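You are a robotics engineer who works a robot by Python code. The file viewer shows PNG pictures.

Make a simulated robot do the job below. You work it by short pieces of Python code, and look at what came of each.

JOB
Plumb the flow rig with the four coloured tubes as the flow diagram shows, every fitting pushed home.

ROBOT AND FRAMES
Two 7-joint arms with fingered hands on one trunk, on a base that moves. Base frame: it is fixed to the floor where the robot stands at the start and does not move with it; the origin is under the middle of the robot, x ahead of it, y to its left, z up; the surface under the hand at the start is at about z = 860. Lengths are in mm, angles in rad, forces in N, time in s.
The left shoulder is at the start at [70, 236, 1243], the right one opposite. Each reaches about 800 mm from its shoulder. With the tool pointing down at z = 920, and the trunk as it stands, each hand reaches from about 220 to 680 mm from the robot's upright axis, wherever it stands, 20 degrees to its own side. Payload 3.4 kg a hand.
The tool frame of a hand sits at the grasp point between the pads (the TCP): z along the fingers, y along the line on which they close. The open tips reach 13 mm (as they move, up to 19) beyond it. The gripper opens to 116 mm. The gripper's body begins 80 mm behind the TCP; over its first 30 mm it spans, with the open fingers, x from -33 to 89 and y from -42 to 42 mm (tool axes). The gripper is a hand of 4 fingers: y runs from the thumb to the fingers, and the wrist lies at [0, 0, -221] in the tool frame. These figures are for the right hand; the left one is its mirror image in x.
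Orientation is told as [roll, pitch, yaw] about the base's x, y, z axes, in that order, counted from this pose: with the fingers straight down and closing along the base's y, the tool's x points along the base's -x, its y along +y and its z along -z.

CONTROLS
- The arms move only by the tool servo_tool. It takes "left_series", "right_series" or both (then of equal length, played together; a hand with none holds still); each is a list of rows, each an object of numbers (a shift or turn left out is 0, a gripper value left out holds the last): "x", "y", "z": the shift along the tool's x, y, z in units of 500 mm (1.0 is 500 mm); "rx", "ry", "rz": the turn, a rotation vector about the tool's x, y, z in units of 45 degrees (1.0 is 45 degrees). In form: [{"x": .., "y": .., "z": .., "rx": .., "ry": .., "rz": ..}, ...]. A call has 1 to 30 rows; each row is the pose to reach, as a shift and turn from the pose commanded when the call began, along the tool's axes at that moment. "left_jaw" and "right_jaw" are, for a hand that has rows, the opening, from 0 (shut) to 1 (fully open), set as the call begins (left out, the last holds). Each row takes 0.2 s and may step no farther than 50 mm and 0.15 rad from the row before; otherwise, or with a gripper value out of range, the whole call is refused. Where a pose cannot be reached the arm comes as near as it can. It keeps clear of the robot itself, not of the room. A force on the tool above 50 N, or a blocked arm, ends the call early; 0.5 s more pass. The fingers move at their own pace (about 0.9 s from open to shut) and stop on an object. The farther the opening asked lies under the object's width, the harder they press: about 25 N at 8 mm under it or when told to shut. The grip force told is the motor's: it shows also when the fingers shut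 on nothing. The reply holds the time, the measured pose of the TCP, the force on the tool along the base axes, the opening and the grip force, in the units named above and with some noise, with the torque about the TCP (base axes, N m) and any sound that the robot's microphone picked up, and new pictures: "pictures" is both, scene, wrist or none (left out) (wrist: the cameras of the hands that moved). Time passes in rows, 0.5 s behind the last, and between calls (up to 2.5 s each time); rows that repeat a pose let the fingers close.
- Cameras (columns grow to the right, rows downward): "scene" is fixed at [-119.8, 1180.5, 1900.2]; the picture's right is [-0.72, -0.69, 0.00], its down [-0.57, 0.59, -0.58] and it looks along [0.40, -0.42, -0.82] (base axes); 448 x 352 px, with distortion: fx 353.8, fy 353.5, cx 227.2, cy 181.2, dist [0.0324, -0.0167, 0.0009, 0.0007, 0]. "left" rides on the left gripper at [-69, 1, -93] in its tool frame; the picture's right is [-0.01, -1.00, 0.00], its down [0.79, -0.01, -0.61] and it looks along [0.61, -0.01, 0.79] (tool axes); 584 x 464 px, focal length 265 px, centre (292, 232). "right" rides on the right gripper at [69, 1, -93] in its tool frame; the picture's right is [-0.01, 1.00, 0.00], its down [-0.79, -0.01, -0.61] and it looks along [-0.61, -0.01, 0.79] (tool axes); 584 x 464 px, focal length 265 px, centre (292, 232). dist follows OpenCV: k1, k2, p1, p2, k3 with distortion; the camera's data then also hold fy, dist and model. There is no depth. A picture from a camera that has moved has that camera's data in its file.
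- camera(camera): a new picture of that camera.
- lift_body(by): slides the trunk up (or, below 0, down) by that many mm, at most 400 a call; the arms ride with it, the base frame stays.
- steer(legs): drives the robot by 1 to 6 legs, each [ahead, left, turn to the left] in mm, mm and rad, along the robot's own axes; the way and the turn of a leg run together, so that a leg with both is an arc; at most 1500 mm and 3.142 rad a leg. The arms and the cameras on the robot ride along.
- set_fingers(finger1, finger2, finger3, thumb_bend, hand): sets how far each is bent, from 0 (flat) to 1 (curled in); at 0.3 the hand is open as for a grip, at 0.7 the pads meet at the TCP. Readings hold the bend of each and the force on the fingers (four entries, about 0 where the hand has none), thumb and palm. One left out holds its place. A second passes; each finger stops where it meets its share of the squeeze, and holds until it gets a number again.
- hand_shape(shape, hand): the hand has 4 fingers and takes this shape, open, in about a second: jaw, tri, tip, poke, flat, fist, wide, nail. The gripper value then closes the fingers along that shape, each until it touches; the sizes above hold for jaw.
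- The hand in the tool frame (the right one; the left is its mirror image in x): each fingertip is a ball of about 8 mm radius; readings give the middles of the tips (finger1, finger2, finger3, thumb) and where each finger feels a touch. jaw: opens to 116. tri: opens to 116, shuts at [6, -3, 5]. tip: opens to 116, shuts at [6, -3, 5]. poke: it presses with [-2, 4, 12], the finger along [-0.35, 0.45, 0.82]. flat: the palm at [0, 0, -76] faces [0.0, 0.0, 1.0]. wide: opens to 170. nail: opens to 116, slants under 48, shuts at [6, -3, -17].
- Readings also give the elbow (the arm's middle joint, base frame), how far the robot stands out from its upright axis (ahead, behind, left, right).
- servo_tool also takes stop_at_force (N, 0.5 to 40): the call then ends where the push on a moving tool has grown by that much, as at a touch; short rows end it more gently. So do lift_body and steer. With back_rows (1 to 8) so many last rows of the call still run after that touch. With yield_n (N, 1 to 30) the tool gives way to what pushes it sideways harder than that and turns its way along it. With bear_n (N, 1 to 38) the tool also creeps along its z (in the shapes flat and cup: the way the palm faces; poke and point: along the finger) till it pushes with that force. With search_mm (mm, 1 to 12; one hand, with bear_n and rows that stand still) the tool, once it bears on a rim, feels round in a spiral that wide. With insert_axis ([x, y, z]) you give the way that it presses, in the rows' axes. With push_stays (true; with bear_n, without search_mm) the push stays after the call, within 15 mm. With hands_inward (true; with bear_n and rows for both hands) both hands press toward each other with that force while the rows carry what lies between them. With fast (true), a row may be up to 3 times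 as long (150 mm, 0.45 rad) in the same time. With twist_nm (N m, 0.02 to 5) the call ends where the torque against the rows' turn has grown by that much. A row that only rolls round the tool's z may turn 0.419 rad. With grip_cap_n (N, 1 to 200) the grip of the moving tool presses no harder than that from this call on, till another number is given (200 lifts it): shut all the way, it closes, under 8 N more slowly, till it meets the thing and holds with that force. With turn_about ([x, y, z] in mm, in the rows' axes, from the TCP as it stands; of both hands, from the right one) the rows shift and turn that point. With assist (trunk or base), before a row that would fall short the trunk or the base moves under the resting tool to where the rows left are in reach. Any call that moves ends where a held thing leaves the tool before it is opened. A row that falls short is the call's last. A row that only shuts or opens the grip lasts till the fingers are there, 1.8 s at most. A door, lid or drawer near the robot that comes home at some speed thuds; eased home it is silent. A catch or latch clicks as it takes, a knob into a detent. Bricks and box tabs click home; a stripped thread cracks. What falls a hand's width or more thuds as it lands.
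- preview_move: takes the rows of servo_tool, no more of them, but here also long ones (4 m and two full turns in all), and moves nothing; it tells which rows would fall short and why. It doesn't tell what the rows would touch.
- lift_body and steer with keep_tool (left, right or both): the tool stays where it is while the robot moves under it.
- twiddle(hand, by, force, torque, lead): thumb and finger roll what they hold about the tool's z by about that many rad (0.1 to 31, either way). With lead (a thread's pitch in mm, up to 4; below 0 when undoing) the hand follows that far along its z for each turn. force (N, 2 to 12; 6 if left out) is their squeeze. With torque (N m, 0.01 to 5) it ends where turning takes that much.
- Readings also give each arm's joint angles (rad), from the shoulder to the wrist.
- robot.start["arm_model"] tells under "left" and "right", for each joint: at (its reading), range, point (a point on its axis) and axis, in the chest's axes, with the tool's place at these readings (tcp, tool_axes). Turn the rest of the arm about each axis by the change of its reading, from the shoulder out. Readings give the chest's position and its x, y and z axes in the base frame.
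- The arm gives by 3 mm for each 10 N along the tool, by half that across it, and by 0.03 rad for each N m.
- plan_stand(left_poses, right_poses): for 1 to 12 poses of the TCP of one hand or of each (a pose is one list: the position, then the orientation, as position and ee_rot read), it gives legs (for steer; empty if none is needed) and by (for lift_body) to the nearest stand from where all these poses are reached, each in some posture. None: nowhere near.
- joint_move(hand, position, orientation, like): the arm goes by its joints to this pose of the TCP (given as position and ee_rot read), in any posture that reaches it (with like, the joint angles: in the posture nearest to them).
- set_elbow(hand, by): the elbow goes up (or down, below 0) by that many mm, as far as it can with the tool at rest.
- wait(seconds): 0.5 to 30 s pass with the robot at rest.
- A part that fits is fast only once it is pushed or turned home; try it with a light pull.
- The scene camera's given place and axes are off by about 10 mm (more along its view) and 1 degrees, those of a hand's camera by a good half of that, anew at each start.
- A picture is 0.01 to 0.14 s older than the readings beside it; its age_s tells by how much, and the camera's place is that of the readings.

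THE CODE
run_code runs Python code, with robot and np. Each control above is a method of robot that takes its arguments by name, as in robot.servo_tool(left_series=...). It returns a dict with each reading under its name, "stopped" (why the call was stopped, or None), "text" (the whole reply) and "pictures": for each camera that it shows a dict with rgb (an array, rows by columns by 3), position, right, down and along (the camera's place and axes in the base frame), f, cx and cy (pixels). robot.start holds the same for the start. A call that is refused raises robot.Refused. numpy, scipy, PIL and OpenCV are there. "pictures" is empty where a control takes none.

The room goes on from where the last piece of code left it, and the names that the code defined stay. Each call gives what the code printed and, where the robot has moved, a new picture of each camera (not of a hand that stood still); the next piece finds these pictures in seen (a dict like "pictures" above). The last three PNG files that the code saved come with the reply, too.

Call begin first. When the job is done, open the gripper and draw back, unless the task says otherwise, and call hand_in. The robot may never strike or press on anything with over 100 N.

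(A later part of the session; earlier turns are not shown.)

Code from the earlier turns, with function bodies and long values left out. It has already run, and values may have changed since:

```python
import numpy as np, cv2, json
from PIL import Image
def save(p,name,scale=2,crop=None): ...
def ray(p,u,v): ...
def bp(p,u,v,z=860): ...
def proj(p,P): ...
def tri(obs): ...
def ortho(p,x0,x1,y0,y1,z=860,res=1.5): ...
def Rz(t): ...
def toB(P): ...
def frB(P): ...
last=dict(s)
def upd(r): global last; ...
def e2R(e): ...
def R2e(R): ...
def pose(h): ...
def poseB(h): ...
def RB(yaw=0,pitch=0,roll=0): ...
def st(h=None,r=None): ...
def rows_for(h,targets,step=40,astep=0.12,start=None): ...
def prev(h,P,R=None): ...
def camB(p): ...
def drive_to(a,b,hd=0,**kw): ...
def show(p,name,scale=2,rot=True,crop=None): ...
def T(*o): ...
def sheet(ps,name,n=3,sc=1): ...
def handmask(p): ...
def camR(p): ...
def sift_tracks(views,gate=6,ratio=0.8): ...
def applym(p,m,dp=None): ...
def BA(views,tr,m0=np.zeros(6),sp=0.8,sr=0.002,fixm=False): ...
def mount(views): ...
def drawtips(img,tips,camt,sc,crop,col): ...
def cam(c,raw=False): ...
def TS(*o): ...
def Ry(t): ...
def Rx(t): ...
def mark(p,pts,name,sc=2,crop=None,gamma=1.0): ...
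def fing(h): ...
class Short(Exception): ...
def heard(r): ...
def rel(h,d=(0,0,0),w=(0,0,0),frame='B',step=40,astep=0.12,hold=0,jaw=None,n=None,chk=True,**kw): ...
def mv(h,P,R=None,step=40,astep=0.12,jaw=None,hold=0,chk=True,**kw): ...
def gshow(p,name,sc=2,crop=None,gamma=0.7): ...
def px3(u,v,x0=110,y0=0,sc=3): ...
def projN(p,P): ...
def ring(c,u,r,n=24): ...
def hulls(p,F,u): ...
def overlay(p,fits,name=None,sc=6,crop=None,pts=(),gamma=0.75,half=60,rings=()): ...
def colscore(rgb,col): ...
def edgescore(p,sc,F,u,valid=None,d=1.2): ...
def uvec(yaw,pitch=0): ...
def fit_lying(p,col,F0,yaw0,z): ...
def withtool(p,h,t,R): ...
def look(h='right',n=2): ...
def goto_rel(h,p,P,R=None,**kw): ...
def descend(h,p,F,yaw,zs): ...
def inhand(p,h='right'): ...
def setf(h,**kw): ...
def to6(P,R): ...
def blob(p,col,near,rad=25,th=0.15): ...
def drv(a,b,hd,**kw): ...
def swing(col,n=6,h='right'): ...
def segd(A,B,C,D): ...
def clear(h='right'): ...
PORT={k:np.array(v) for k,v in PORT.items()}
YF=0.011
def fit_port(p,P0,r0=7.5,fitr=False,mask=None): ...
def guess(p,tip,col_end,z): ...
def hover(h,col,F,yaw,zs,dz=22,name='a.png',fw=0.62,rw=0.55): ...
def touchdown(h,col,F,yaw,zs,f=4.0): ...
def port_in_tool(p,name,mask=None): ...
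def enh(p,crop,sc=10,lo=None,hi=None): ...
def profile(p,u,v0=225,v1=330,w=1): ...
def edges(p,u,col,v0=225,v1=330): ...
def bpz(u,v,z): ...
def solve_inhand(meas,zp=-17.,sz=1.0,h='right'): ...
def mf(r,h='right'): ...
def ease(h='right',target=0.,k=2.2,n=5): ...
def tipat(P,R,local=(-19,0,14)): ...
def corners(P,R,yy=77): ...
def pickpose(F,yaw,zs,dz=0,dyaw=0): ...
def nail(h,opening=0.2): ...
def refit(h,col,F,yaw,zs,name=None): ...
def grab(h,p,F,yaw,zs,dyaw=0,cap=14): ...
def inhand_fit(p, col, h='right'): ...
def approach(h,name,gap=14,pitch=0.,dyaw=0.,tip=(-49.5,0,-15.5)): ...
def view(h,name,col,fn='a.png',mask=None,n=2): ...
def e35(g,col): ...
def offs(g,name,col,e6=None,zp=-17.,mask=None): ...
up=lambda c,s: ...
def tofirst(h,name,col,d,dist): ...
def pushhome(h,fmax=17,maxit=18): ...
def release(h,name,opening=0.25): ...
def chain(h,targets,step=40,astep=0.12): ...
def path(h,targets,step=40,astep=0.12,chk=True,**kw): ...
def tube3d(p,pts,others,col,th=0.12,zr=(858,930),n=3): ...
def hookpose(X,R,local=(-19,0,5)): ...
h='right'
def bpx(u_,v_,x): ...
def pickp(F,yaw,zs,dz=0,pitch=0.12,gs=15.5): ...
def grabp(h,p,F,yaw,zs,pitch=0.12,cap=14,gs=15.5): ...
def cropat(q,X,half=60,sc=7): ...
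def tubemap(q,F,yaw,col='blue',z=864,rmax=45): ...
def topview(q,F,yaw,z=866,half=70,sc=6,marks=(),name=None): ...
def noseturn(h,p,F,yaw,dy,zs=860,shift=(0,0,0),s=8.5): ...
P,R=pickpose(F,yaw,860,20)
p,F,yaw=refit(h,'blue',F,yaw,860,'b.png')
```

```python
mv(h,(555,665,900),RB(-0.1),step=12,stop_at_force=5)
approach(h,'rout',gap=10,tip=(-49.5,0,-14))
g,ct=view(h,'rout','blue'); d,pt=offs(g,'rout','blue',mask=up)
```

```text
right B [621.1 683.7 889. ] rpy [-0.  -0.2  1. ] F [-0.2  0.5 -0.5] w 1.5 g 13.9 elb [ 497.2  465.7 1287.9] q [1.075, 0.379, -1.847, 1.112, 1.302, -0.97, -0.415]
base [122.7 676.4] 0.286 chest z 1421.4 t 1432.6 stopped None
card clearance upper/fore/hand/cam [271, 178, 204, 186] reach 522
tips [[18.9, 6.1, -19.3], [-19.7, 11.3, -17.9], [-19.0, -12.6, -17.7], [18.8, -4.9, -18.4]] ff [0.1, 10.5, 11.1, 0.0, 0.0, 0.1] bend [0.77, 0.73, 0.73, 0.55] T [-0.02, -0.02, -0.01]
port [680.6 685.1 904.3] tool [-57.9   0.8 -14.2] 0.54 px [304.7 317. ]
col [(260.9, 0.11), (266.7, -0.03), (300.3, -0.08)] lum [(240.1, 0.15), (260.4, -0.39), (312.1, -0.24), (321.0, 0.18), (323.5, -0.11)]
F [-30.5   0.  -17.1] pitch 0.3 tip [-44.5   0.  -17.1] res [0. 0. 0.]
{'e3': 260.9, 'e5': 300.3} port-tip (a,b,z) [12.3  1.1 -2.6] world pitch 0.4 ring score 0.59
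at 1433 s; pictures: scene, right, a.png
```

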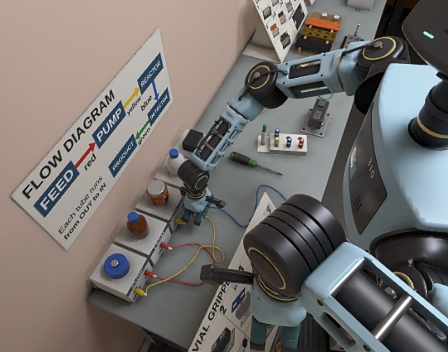

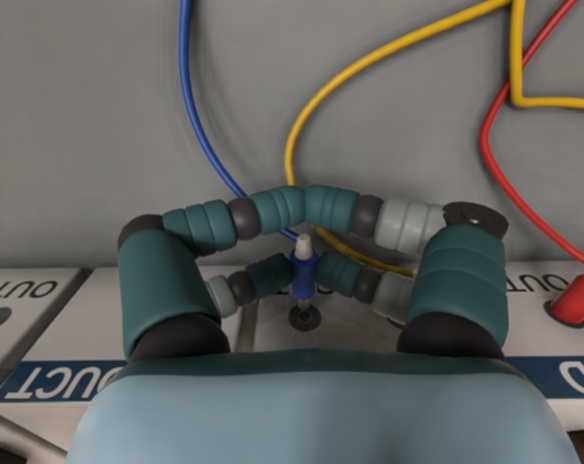

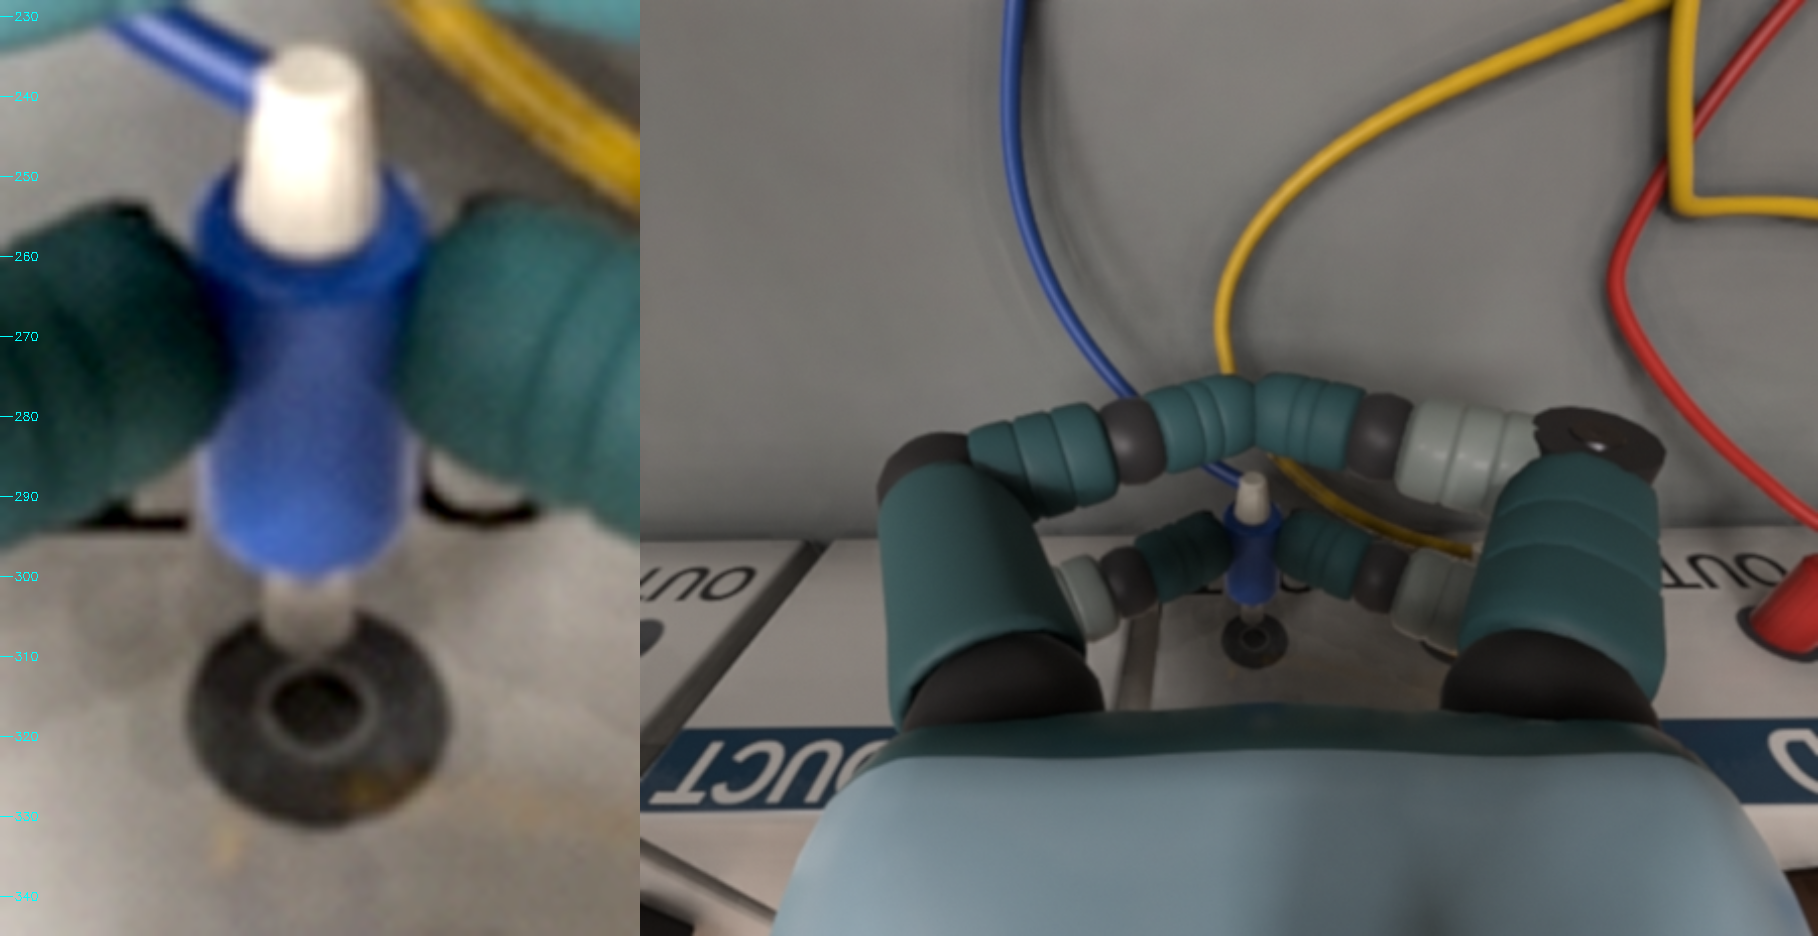

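```python
g=tofirst(h,'rout','blue',(0,0.7,1.2),11.5)
```

```text
STOPPED stopped in row 15 (right hand): the force on the tool changed by as much as was asked; the commanded pose now lies on the row's line, as far along as the tool got
right B [636.  683.8 891.7] rpy [-0.1 -0.3  1. ] F [-0.8  0.3 -0.6] w 1.5 g 14.4 elb [ 498.1  470.5 1287.6] q [1.072, 0.356, -1.826, 1.044, 1.328, -0.979, -0.471]
base [122.6 676.4] 0.286 chest z 1421.4 t 1437.6 stopped stopped in row 15 (right hand): the force on the tool changed by as much as was asked; the commanded pose now lies on the row's line, as far along as the tool got
advance [13.1  0.1  2.5]
F [-30.1   0.  -16.6] pitch -2.3 tip [-44.1   0.  -16. ] res [0. 0. 0.]
{'e3': 261.4, 'e5': 299.3} port-tip (a,b,z) [ 0.1  0.2 -3.2] world pitch -2.0 ring score 0.57
at 1438 s; pictures: scene, right, a.png
```

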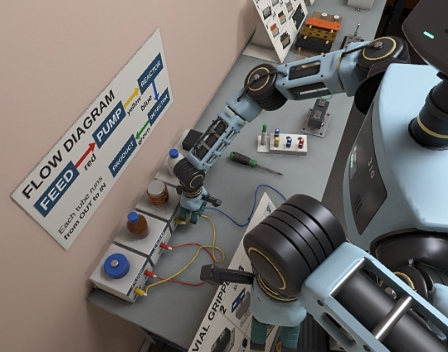

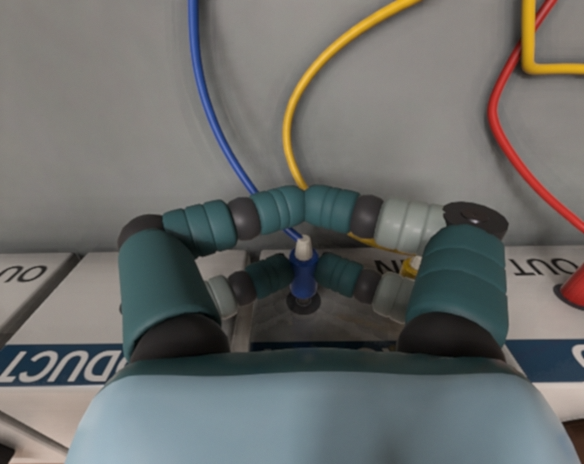

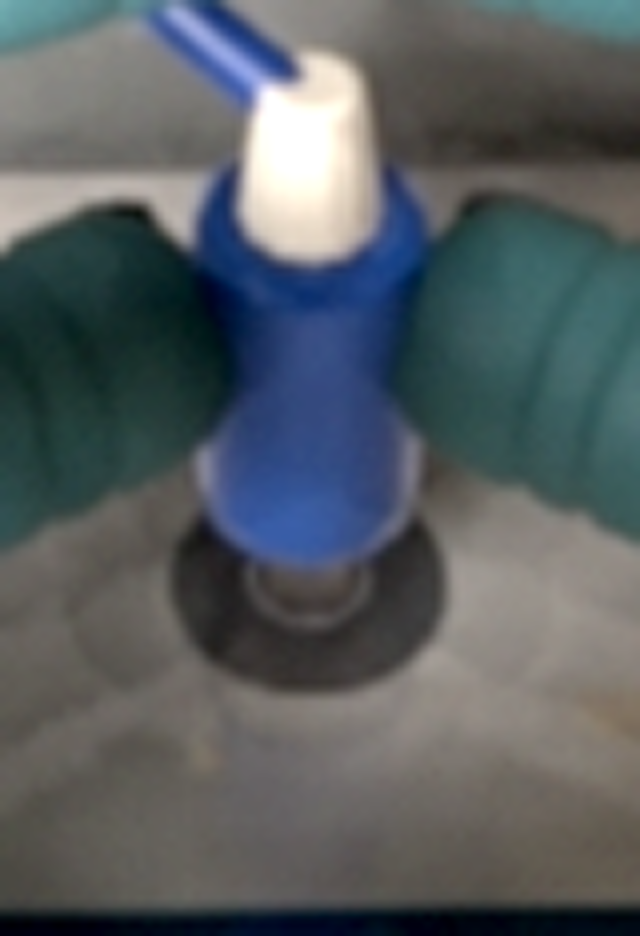

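```python
rel(h,(0,0,-0.8),n=2,hold=1,chk=False)
ok=pushhome(h); print(ok)
g=look(h); Image.fromarray(enh(g,(265,228,345,345),8)).save('a.png')
```

```text
0 [0.5 0.5 0.2] [-3.  -0.3 -0. ] [10.6, 11.0]
1 [0.9 0.6 0.5] [-5.  -0.4  0.1] [10.3, 11.4]
2 [ 2.9  0.9 -1. ] [-3.6 -0.  -0.1] [16.6, 17.6]
3 [ 3.4  0.8 -0.5] [-5.6  0.  -0.1] [16.4, 17.4]
4 [ 4.   1.5 -1.3] [-7.3 -0.8 -0.7] [16.2, 17.2]
5 [5.3 1.4 0.5] [-9.4 -0.7  0.2] [16.4, 18.1]
6 [ 7.4  0.6 -1.3] [-11.8  -0.9   0.2] [16.2, 17.7]
7 [ 7.7  0.6 -1.2] [-13.3  -0.9  -0.3] [16.1, 17.5]
>> heard: snap
8 [10.8  1.2 -1.4] [-12.7  -1.4   0. ] [15.9, 17.6]
9 [11.2  1.2 -1.4] [-10.9  -1.    0. ] [15.6, 17.7]
10 [11.1  1.1 -0.8] [-13.6  -1.3   0.1] [16.0, 17.6]
11 [11.4  1.2 -0.9] [-15.1  -1.9   0.3] [15.6, 17.6]
True
at 1453 s; pictures: scene, right, a.png
```

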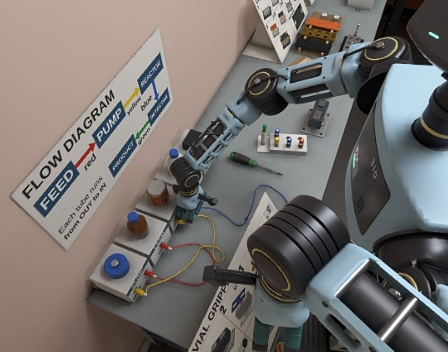

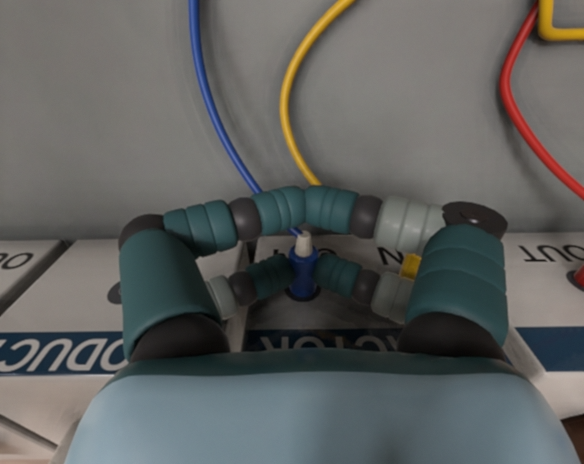

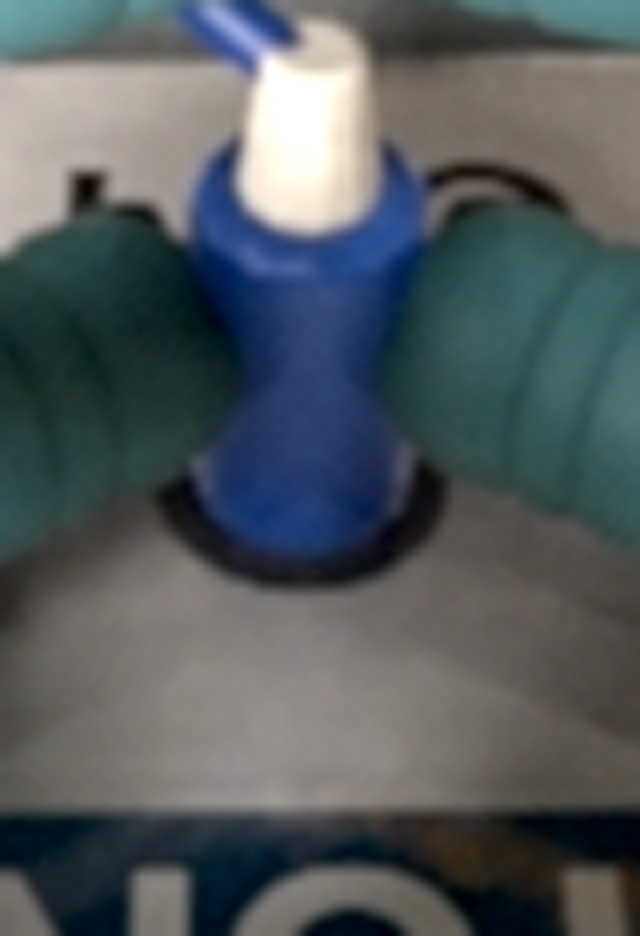

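```python
gd=release(h,'rout',opening=0.2)
mv(h,(590,640,1000),RB(-0.5),step=15); clear(h)
upd(robot.hand_shape(shape='jaw',hand=h))
drv(70,620,0.2,keep_tool='right',stop_at_force=10)
mv(h,(490,545,1060),RB(np.radians(-90)),step=15,hold=1); clear(h)
p2=look(h); gshow(p2,'b.png',2.5); st(h)
```

```text
ease [647.1 684.8 890.5] [-10.8  -0.7   0.1]
  ease [646.7 684.2 890. ] [-2.3 -1.1 -0. ]
  ease [646.3 684.1 890.1] [ 1.2 -0.6 -0.6]
  ease [646.5 683.9 890.2] [ 0.2  0.4 -1. ]
  ease [646.3 683.9 890.2] [ 1.6  0.2 -0.8]
  ease [645.4 684.  890.9] [ 4.4  0.6 -1. ]
  ease [645.3 684.3 891. ] [ 4.1 -0.5 -1. ]
  ease [646.  684.2 891. ] [-1.2 -0.3 -0.7]
  ease [646.9 684.1 890.2] [-5.8  0.3 -1.2]
  ease [646.7 684.2 890.2] [-4.4 -0.5 -0.6]
right B [639.6 683.1 917. ] rpy [-0.  -0.3  0.9] F [-0.2 -0.3  0.1] w 23.0 g 0.1 elb [ 503.5  460.3 1297.5] q [1.11, 0.403, -1.796, 1.131, 1.312, -1.033, -0.447]
base [122.7 676.4] 0.286 chest z 1421.0 t 1470.3 stopped None
card clearance upper/fore/hand/cam [356, 199, 176, 117] reach 424
base [ 67.4 624.3] 11.9 None
card clearance upper/fore/hand/cam [442, 212, 143, 96] reach 363
right B [ 490.8  544.5 1060.4] rpy [ -0.1   0.1 -89.8] F [-0.8  0.1  0.3] w 116.0 g 0.1 elb [ 407.5  257.9 1353.3] q [1.216, 0.86, -1.635, 1.998, 1.216, -1.368, 1.388]
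base [ 67.4 624.3] 0.208 chest z 1423.6 t 1479.4 stopped None
at 1479 s; pictures: scene, right, left, a.png, b.png
```

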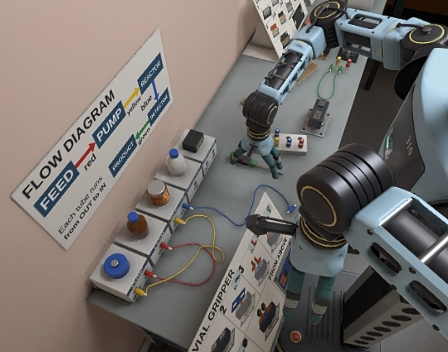

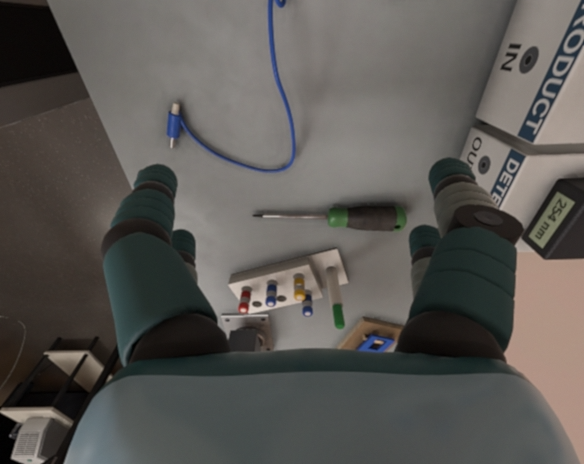

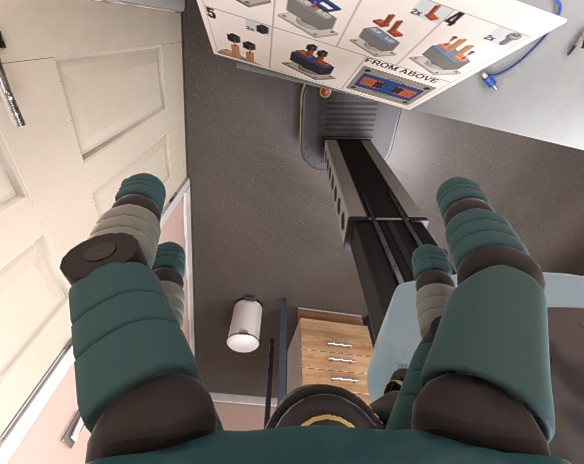

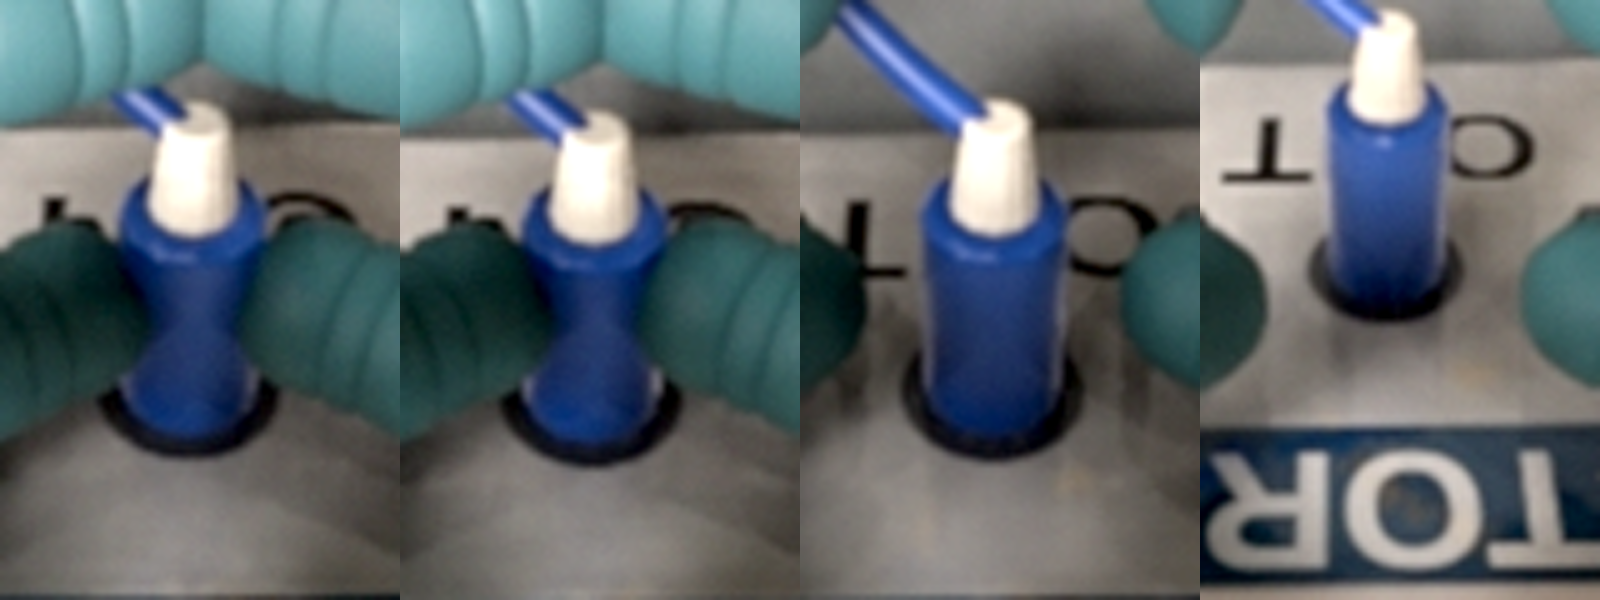

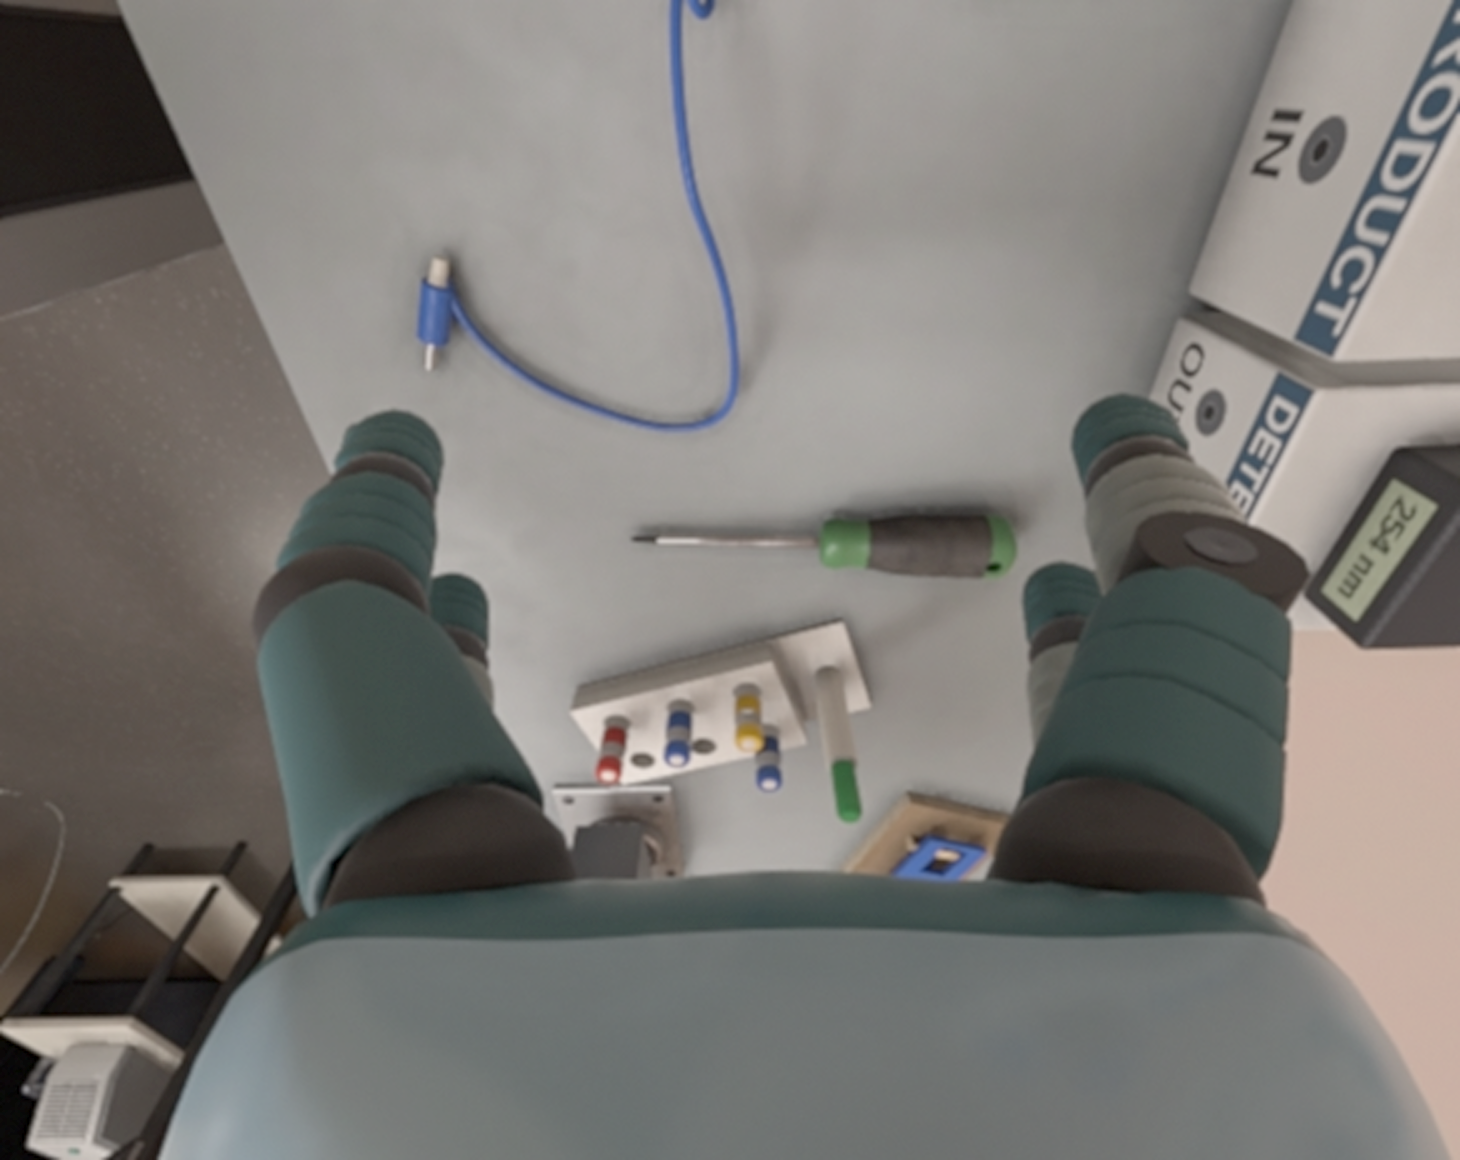

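```python
F,yaw=guess(p2,(429/2.5,370/2.5),(440/2.5,257/2.5),867); F,yaw=fit_lying(p2,'blue',F,yaw,867); print(F,np.degrees(yaw))
drv(15,640,0.2,keep_tool='right',stop_at_force=10)
R=RB(yaw); rel(h,jaw=0.7,hold=1)
mv(h,(420,520,980),R,step=15); clear(h)
mv(h,(F[0],F[1]-5,925),R,step=12,hold=2,stop_at_force=5); clear(h); st(h)
p,F,yaw=refit(h,'blue',F,yaw,860,'b.png')
topview(p,F,yaw,marks=[(8.5,14),(8.5,-14)],name='a.png');
```

```text
[352. 528. 867.] -113.49967236812688
base [ 19.5 634.6] 11.4 None
card clearance upper/fore/hand/cam [448, 164, 145, 100] reach 373
card clearance upper/fore/hand/cam [441, 159, 158, 130] reach 367
right B [351.3 522.8 924. ] rpy [  -0.1    0.1 -113.5] F [0.2 0.2 0.9] w 80.8 g 0.1 elb [ 321.1  260.2 1295.8] q [0.902, 0.888, -1.805, 1.979, 0.812, -1.112, 1.941]
base [ 19.5 634.6] 0.199 chest z 1421.6 t 1489.4 stopped None
fit [350.3 527.3 867. ] -113.4 in tool [ 3.7 -1.4 56.1]
at 1489 s; pictures: scene, right, left, b.png, a.png
```

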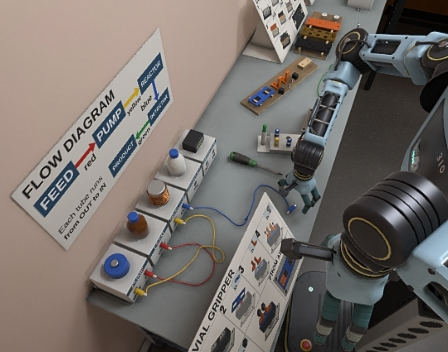

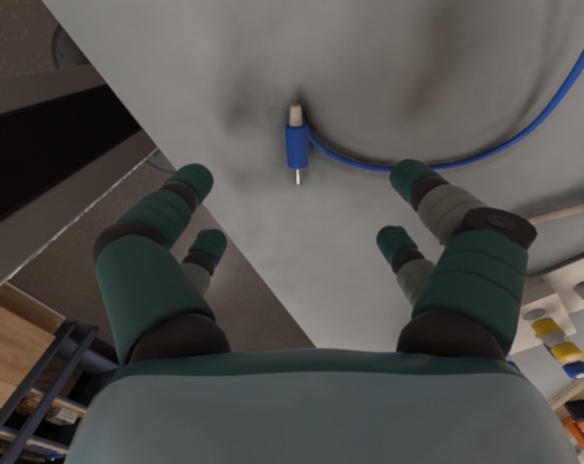

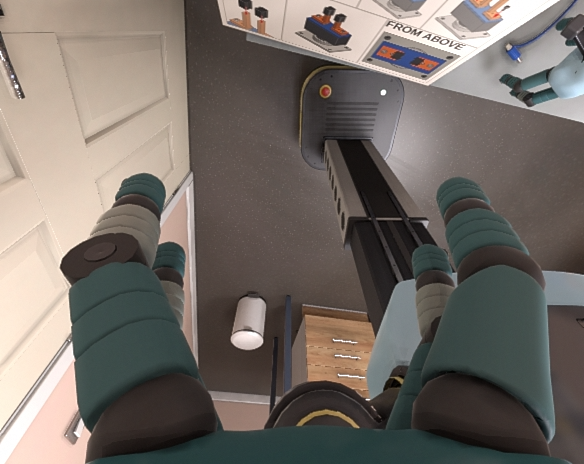

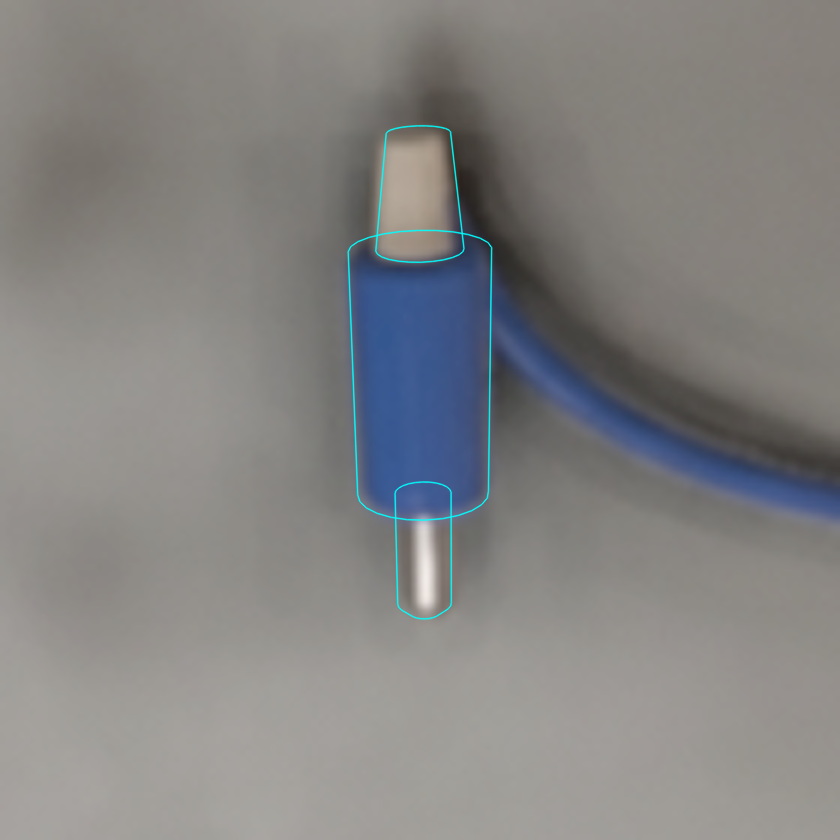

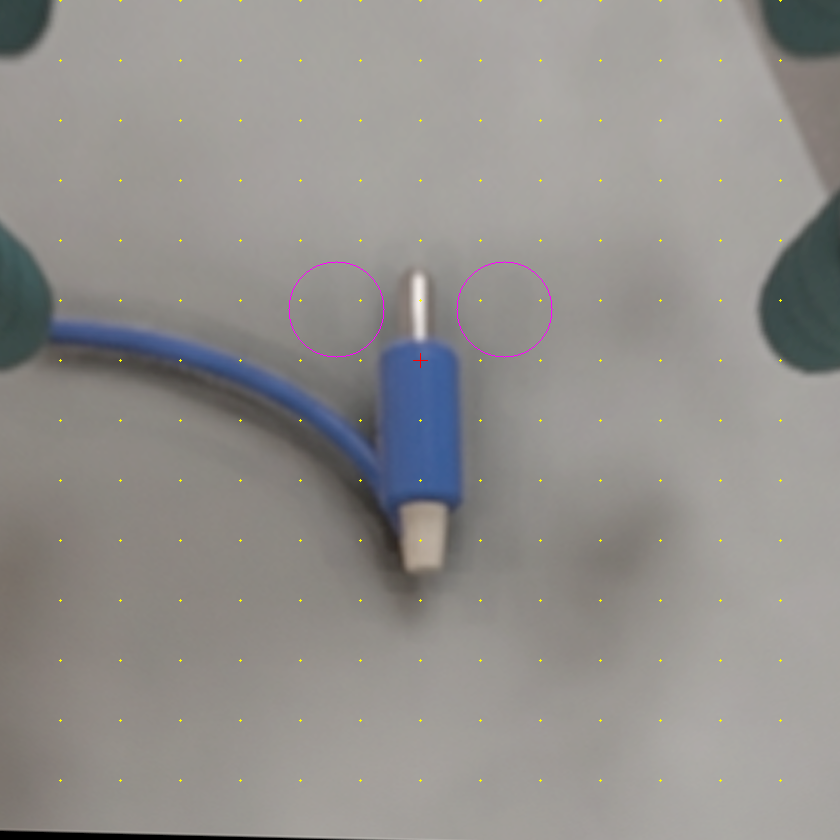

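```python
F,yaw=noseturn(h,p,F,yaw,np.radians(-46)); print(F,np.degrees(yaw)); clear(h); st(h)
```

```text
tips [[19.1, 14.1, 5.4], [-19.1, 14.4, 3.5], [-19.2, -14.5, 5.5], [18.7, -14.2, 5.0]] ff [0.0, 0.0, 0.1, 0.0, 0.0, 0.1] bend [0.66, 0.66, 0.66, 0.66] T [-0.02, 0.03, -0.03]
pinch now [348.5 518.4 883.3] want [347.  519.5 882. ]
STOPPED stopped in row 5 (right hand): the force on the tool changed by as much as was asked; the commanded pose now lies on the row's line, as far along as the tool got
touch z 873.4999999999999
tips [[18.4, 9.5, 4.9], [-19.4, 7.4, 3.9], [-18.9, -5.4, 4.1], [19.3, -8.0, 4.9]] ff [4.6, 0.0, 0.1, 0.0, 4.5, 0.0] bend [0.69, 0.71, 0.71, 0.7] T [0.05, -0.05, -0.01]
tips [[18.4, 9.5, 4.9], [-19.4, 7.4, 3.9], [-18.9, -5.4, 4.1], [18.8, -6.9, 4.9]] ff [3.4, 0.0, 0.0, 0.1, 3.3, 0.0] bend [0.69, 0.71, 0.71, 0.7] T [-0.01, 0.0, -0.04]
STOPPED stopped in row 6 (right hand): the force on the tool changed by as much as was asked; the commanded pose now lies on the row's line, as far along as the tool got
[334.1 544.9 867. ] -159.3563918189883
card clearance upper/fore/hand/cam [436, 169, 169, 156] reach 367
right B [307.7 535.1 899.6] rpy [   0.2   -0.3 -159. ] F [-0.3  0.2 -0.7] w 16.9 g 0.0 elb [ 287.   264.9 1257.3] q [0.646, 0.84, -1.655, 1.979, 0.637, -1.187, 2.772]
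base [ 19.5 634.6] 0.199 chest z 1421.5 t 1506.5 stopped None
at 1506 s; pictures: scene, right, a.png
```

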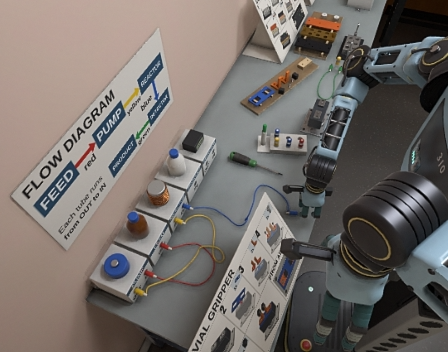

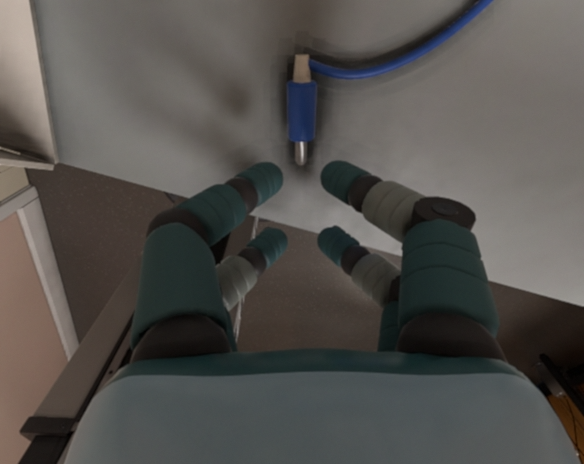

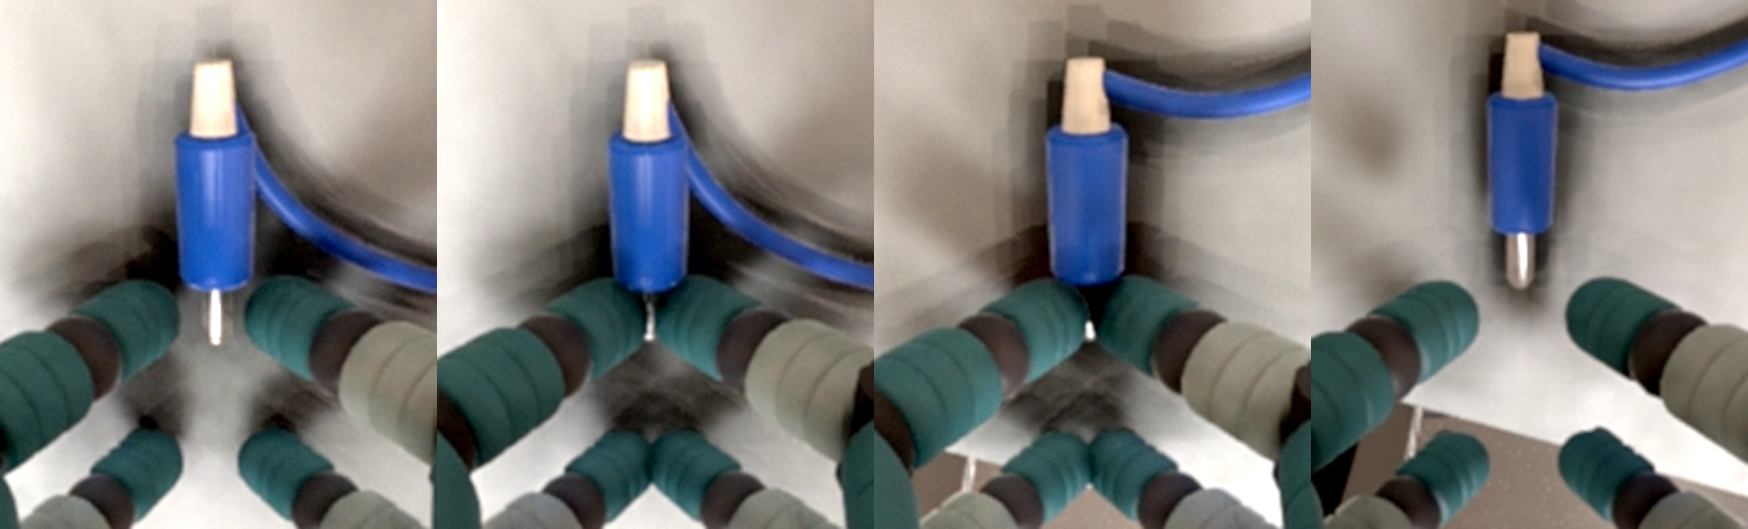

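```python
mv(h,(370,545,940),step=12); nail(h,0.19)
drv(75,620,0.17,keep_tool='right',stop_at_force=10); st(h); clear(h)
Rn=RB(YF); Pn=PORT['detin']-Rn@np.array([-34.5,0,-14])
P,R=pickpose(F,yaw,860,20)
chain(h,[(P,R),(P-[0,0,20],R),((380,540,950),R),((450,520,970),RB(-1.5)),((570,460,930),Rn),(Pn,Rn)],step=40,astep=0.15)
P,R=pickpose(F,yaw,860,50); mv(h,P,R,step=12,stop_at_force=5); clear(h)
P,R=pickpose(F,yaw,860,20); mv(h,P,R,step=8,hold=2,stop_at_force=4); clear(h)
p,F,yaw=refit(h,'blue',F,yaw,860,'b.png')
qa,qb=grab(h,p,F,yaw,860,cap=14)
```

```text
base [ 79.3 617.6] 9.7 None
right B [370.  544.  939.9] rpy [   0.1    0.2 -159.2] F [-0.6 -0.6  0.1] w 21.3 g 0.0 elb [ 349.6  257.3 1256.9] q [0.709, 0.782, -1.611, 2.051, 0.703, -1.321, 2.779]
base [ 79.3 617.6] 0.17 chest z 1421.3 t 1514.6 stopped None
card clearance upper/fore/hand/cam [424, 136, 131, 115] reach 350
29 every row is in reach
card clearance upper/fore/hand/cam [408, 119, 119, 113] reach 382
card clearance upper/fore/hand/cam [400, 123, 123, 123] reach 407
fit [336.2 546.7 867. ] -159.5 in tool [-30.8   0.3   5.1]
STOPPED stopped in row 10 (right hand): the force on the tool changed by as much as was asked; the commanded pose now lies on the row's line, as far along as the tool got
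right B [369.5 558.9 851.4] rpy [  -0.3   -0.1 -159.6] F [ 0.2 -0.2  1.3] w 22.0 g 0.1 elb [ 343.3  291.8 1221.1] q [0.609, 0.614, -1.655, 1.707, 0.628, -1.129, 2.74]
base [ 79.3 617.6] 0.17 chest z 1420.7 t 1522.2 stopped stopped in row 10 (right hand): the force on the tool changed by as much as was asked; the commanded pose now lies on the row's line, as far along as the tool got
tips [[18.5, 19.2, -18.1], [-18.7, 18.9, -17.2], [-19.9, -18.6, -17.9], [19.1, -19.1, -17.0]] ff [0.5, 0.1, 0.0, 0.0, 0.4, 0.0] bend [0.68, 0.67, 0.67, 0.48] T [-0.01, -0.02, 0.01]
tips [[19.2, 6.9, -15.9], [-19.0, 13.3, -18.2], [-18.9, -13.2, -18.2], [18.9, -3.6, -16.2]] ff [0.1, 3.4, 3.5, 0.0, 0.1, 0.0] bend [0.76, 0.72, 0.72, 0.58] T [-0.01, -0.03, 0.0]
tips [[18.6, 7.0, -17.0], [-19.1, 11.9, -18.1], [-18.9, -12.3, -18.9], [19.3, -2.5, -16.7]] ff [0.0, 9.4, 9.9, 0.0, 0.0, 0.0] bend [0.76, 0.73, 0.73, 0.58] T [-0.03, -0.01, -0.01]
[None, [-18.0, 7.0, -17.5], [-18.4, -6.4, -18.2], None]
at 1526 s; pictures: scene, right, left, b.png, a.png
```

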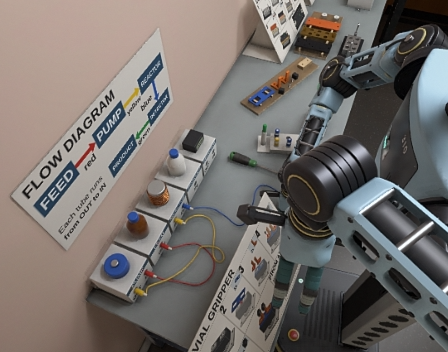

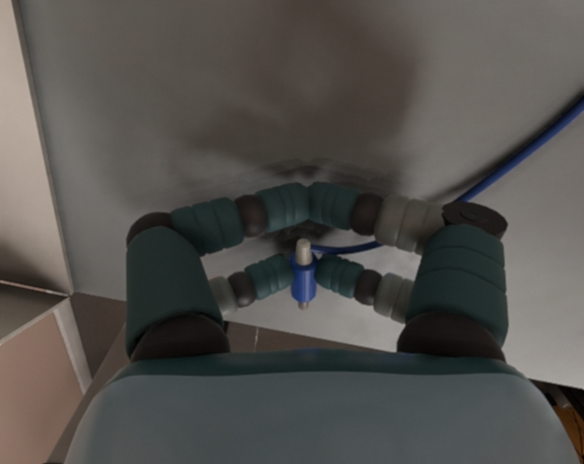

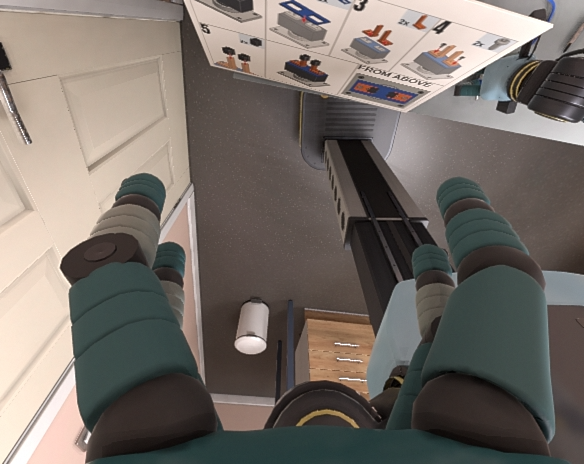

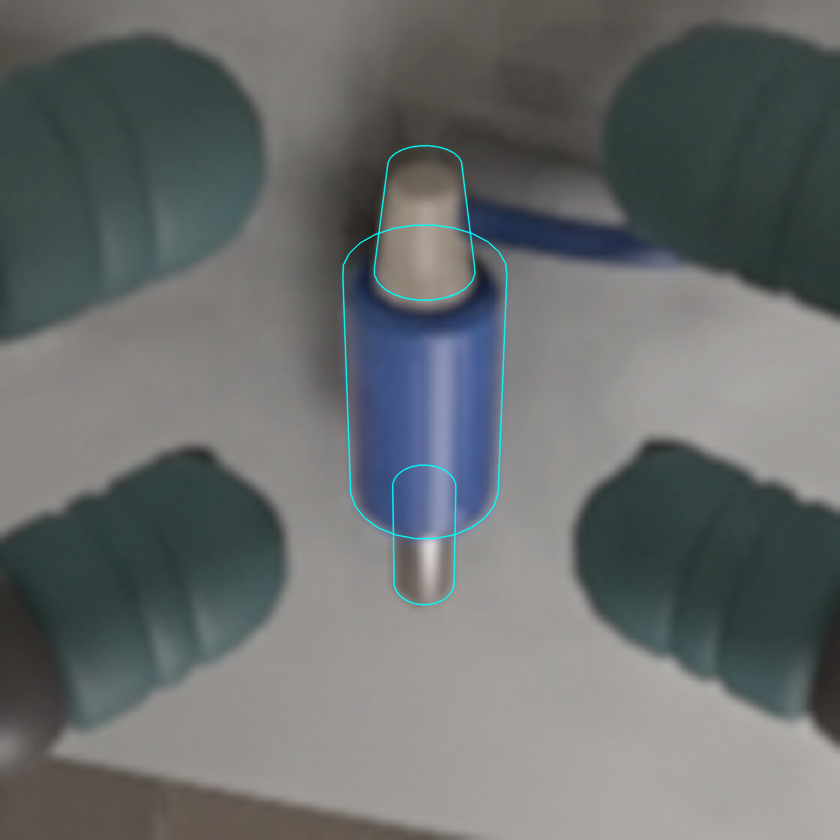

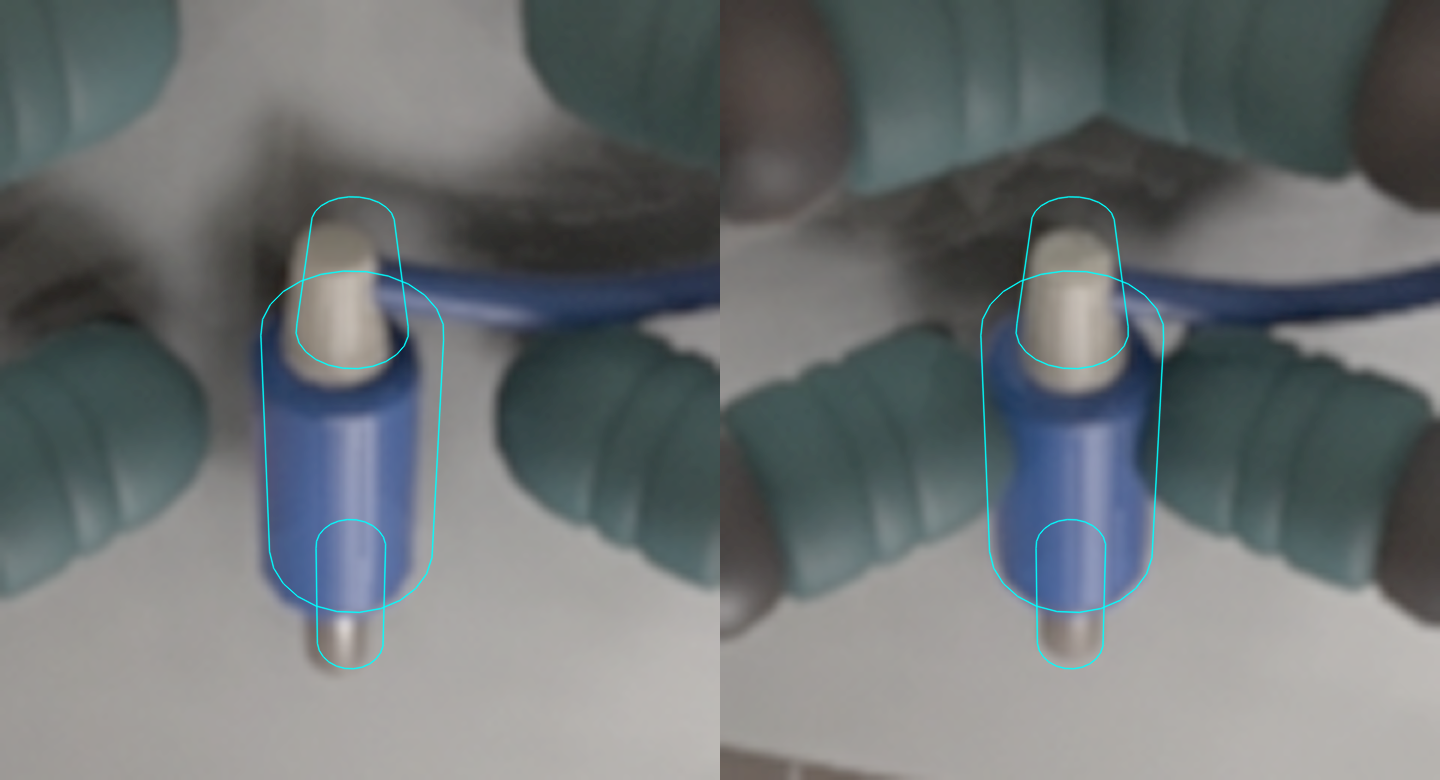

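```python
R=poseB(h)[1]
path(h,[((385,535,950),R),((460,515,975),RB(-1.5))],step=18,astep=0.13,stop_at_force=None) if False else None
path(h,[((385,535,950),R),((460,515,975),RB(-1.5))],step=18,astep=0.13); fing(h); q1=look(h,1); clear(h)
assert last['right_finger forces'][1]>5
path(h,[((570,480,940),RB(YF))],step=18,astep=0.13); fing(h); q2=look(h,1)
sheet([q1,q2],'b.png',2,1.5)
assert last['right_finger forces'][1]>5
approach(h,'detin',gap=11,pitch=-0.04,tip=(-50.5,0,-13))
g,ct=view(h,'detin','blue'); d,pt=offs(g,'detin','blue',mask=up)
```

```text
tips [[18.6, 7.0, -17.0], [-19.1, 11.9, -18.1], [-18.9, -12.3, -18.9], [19.3, -2.5, -16.7]] ff [0.0, 9.5, 9.7, 0.1, 0.0, 0.0] bend [0.76, 0.73, 0.73, 0.58] T [0.03, 0.02, 0.0]
card clearance upper/fore/hand/cam [442, 172, 157, 107] reach 374
tips [[18.6, 7.0, -17.0], [-19.1, 11.9, -18.1], [-18.9, -12.3, -18.9], [19.3, -2.5, -16.7]] ff [0.1, 9.0, 9.3, 0.0, 0.1, 0.1] bend [0.76, 0.73, 0.73, 0.58] T [0.01, -0.01, -0.01]
right B [620.7 444.3 889.1] rpy [ 0.2 -2.1  0.4] F [-0.6  0.3 -0.2] w 0.0 g 14.0 elb [ 411.4  307.8 1294.3] q [1.054, 0.607, -1.778, 1.049, 1.384, -0.901, -0.848]
base [ 79.3 617.6] 0.17 chest z 1420.8 t 1537.7 stopped None
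card clearance upper/fore/hand/cam [395, 295, 298, 288] reach 530
tips [[18.6, 7.0, -17.0], [-19.1, 11.9, -18.1], [-18.9, -12.3, -18.9], [19.3, -2.5, -16.7]] ff [0.0, 9.0, 9.0, 0.1, 0.1, 0.0] bend [0.76, 0.73, 0.73, 0.58] T [0.05, -0.02, -0.04]
port [683.3 444.4 903.1] tool [-63.3   0.9 -11.8] 0.54 px [304.6 319.1]
col [(264.4, 0.1), (269.9, -0.03), (300.6, -0.08)] lum [(237.7, 0.2), (244.8, 0.12), (264.1, -0.31), (269.9, 0.17), (300.4, 0.09), (304.6, -0.09), (308.6, -0.13), (314.6, -0.35), (323.0, 0.28)]
F [-31.5   0.  -16.1] pitch -4.2 tip [-45.4   0.  -15.1] res [0. 0. 0.]
{'e3': 264.4, 'e5': 300.6} port-tip (a,b,z) [17.   1.  -2.3] world pitch -2.1 ring score 0.62
at 1538 s; pictures: scene, right, b.png, a.png
```

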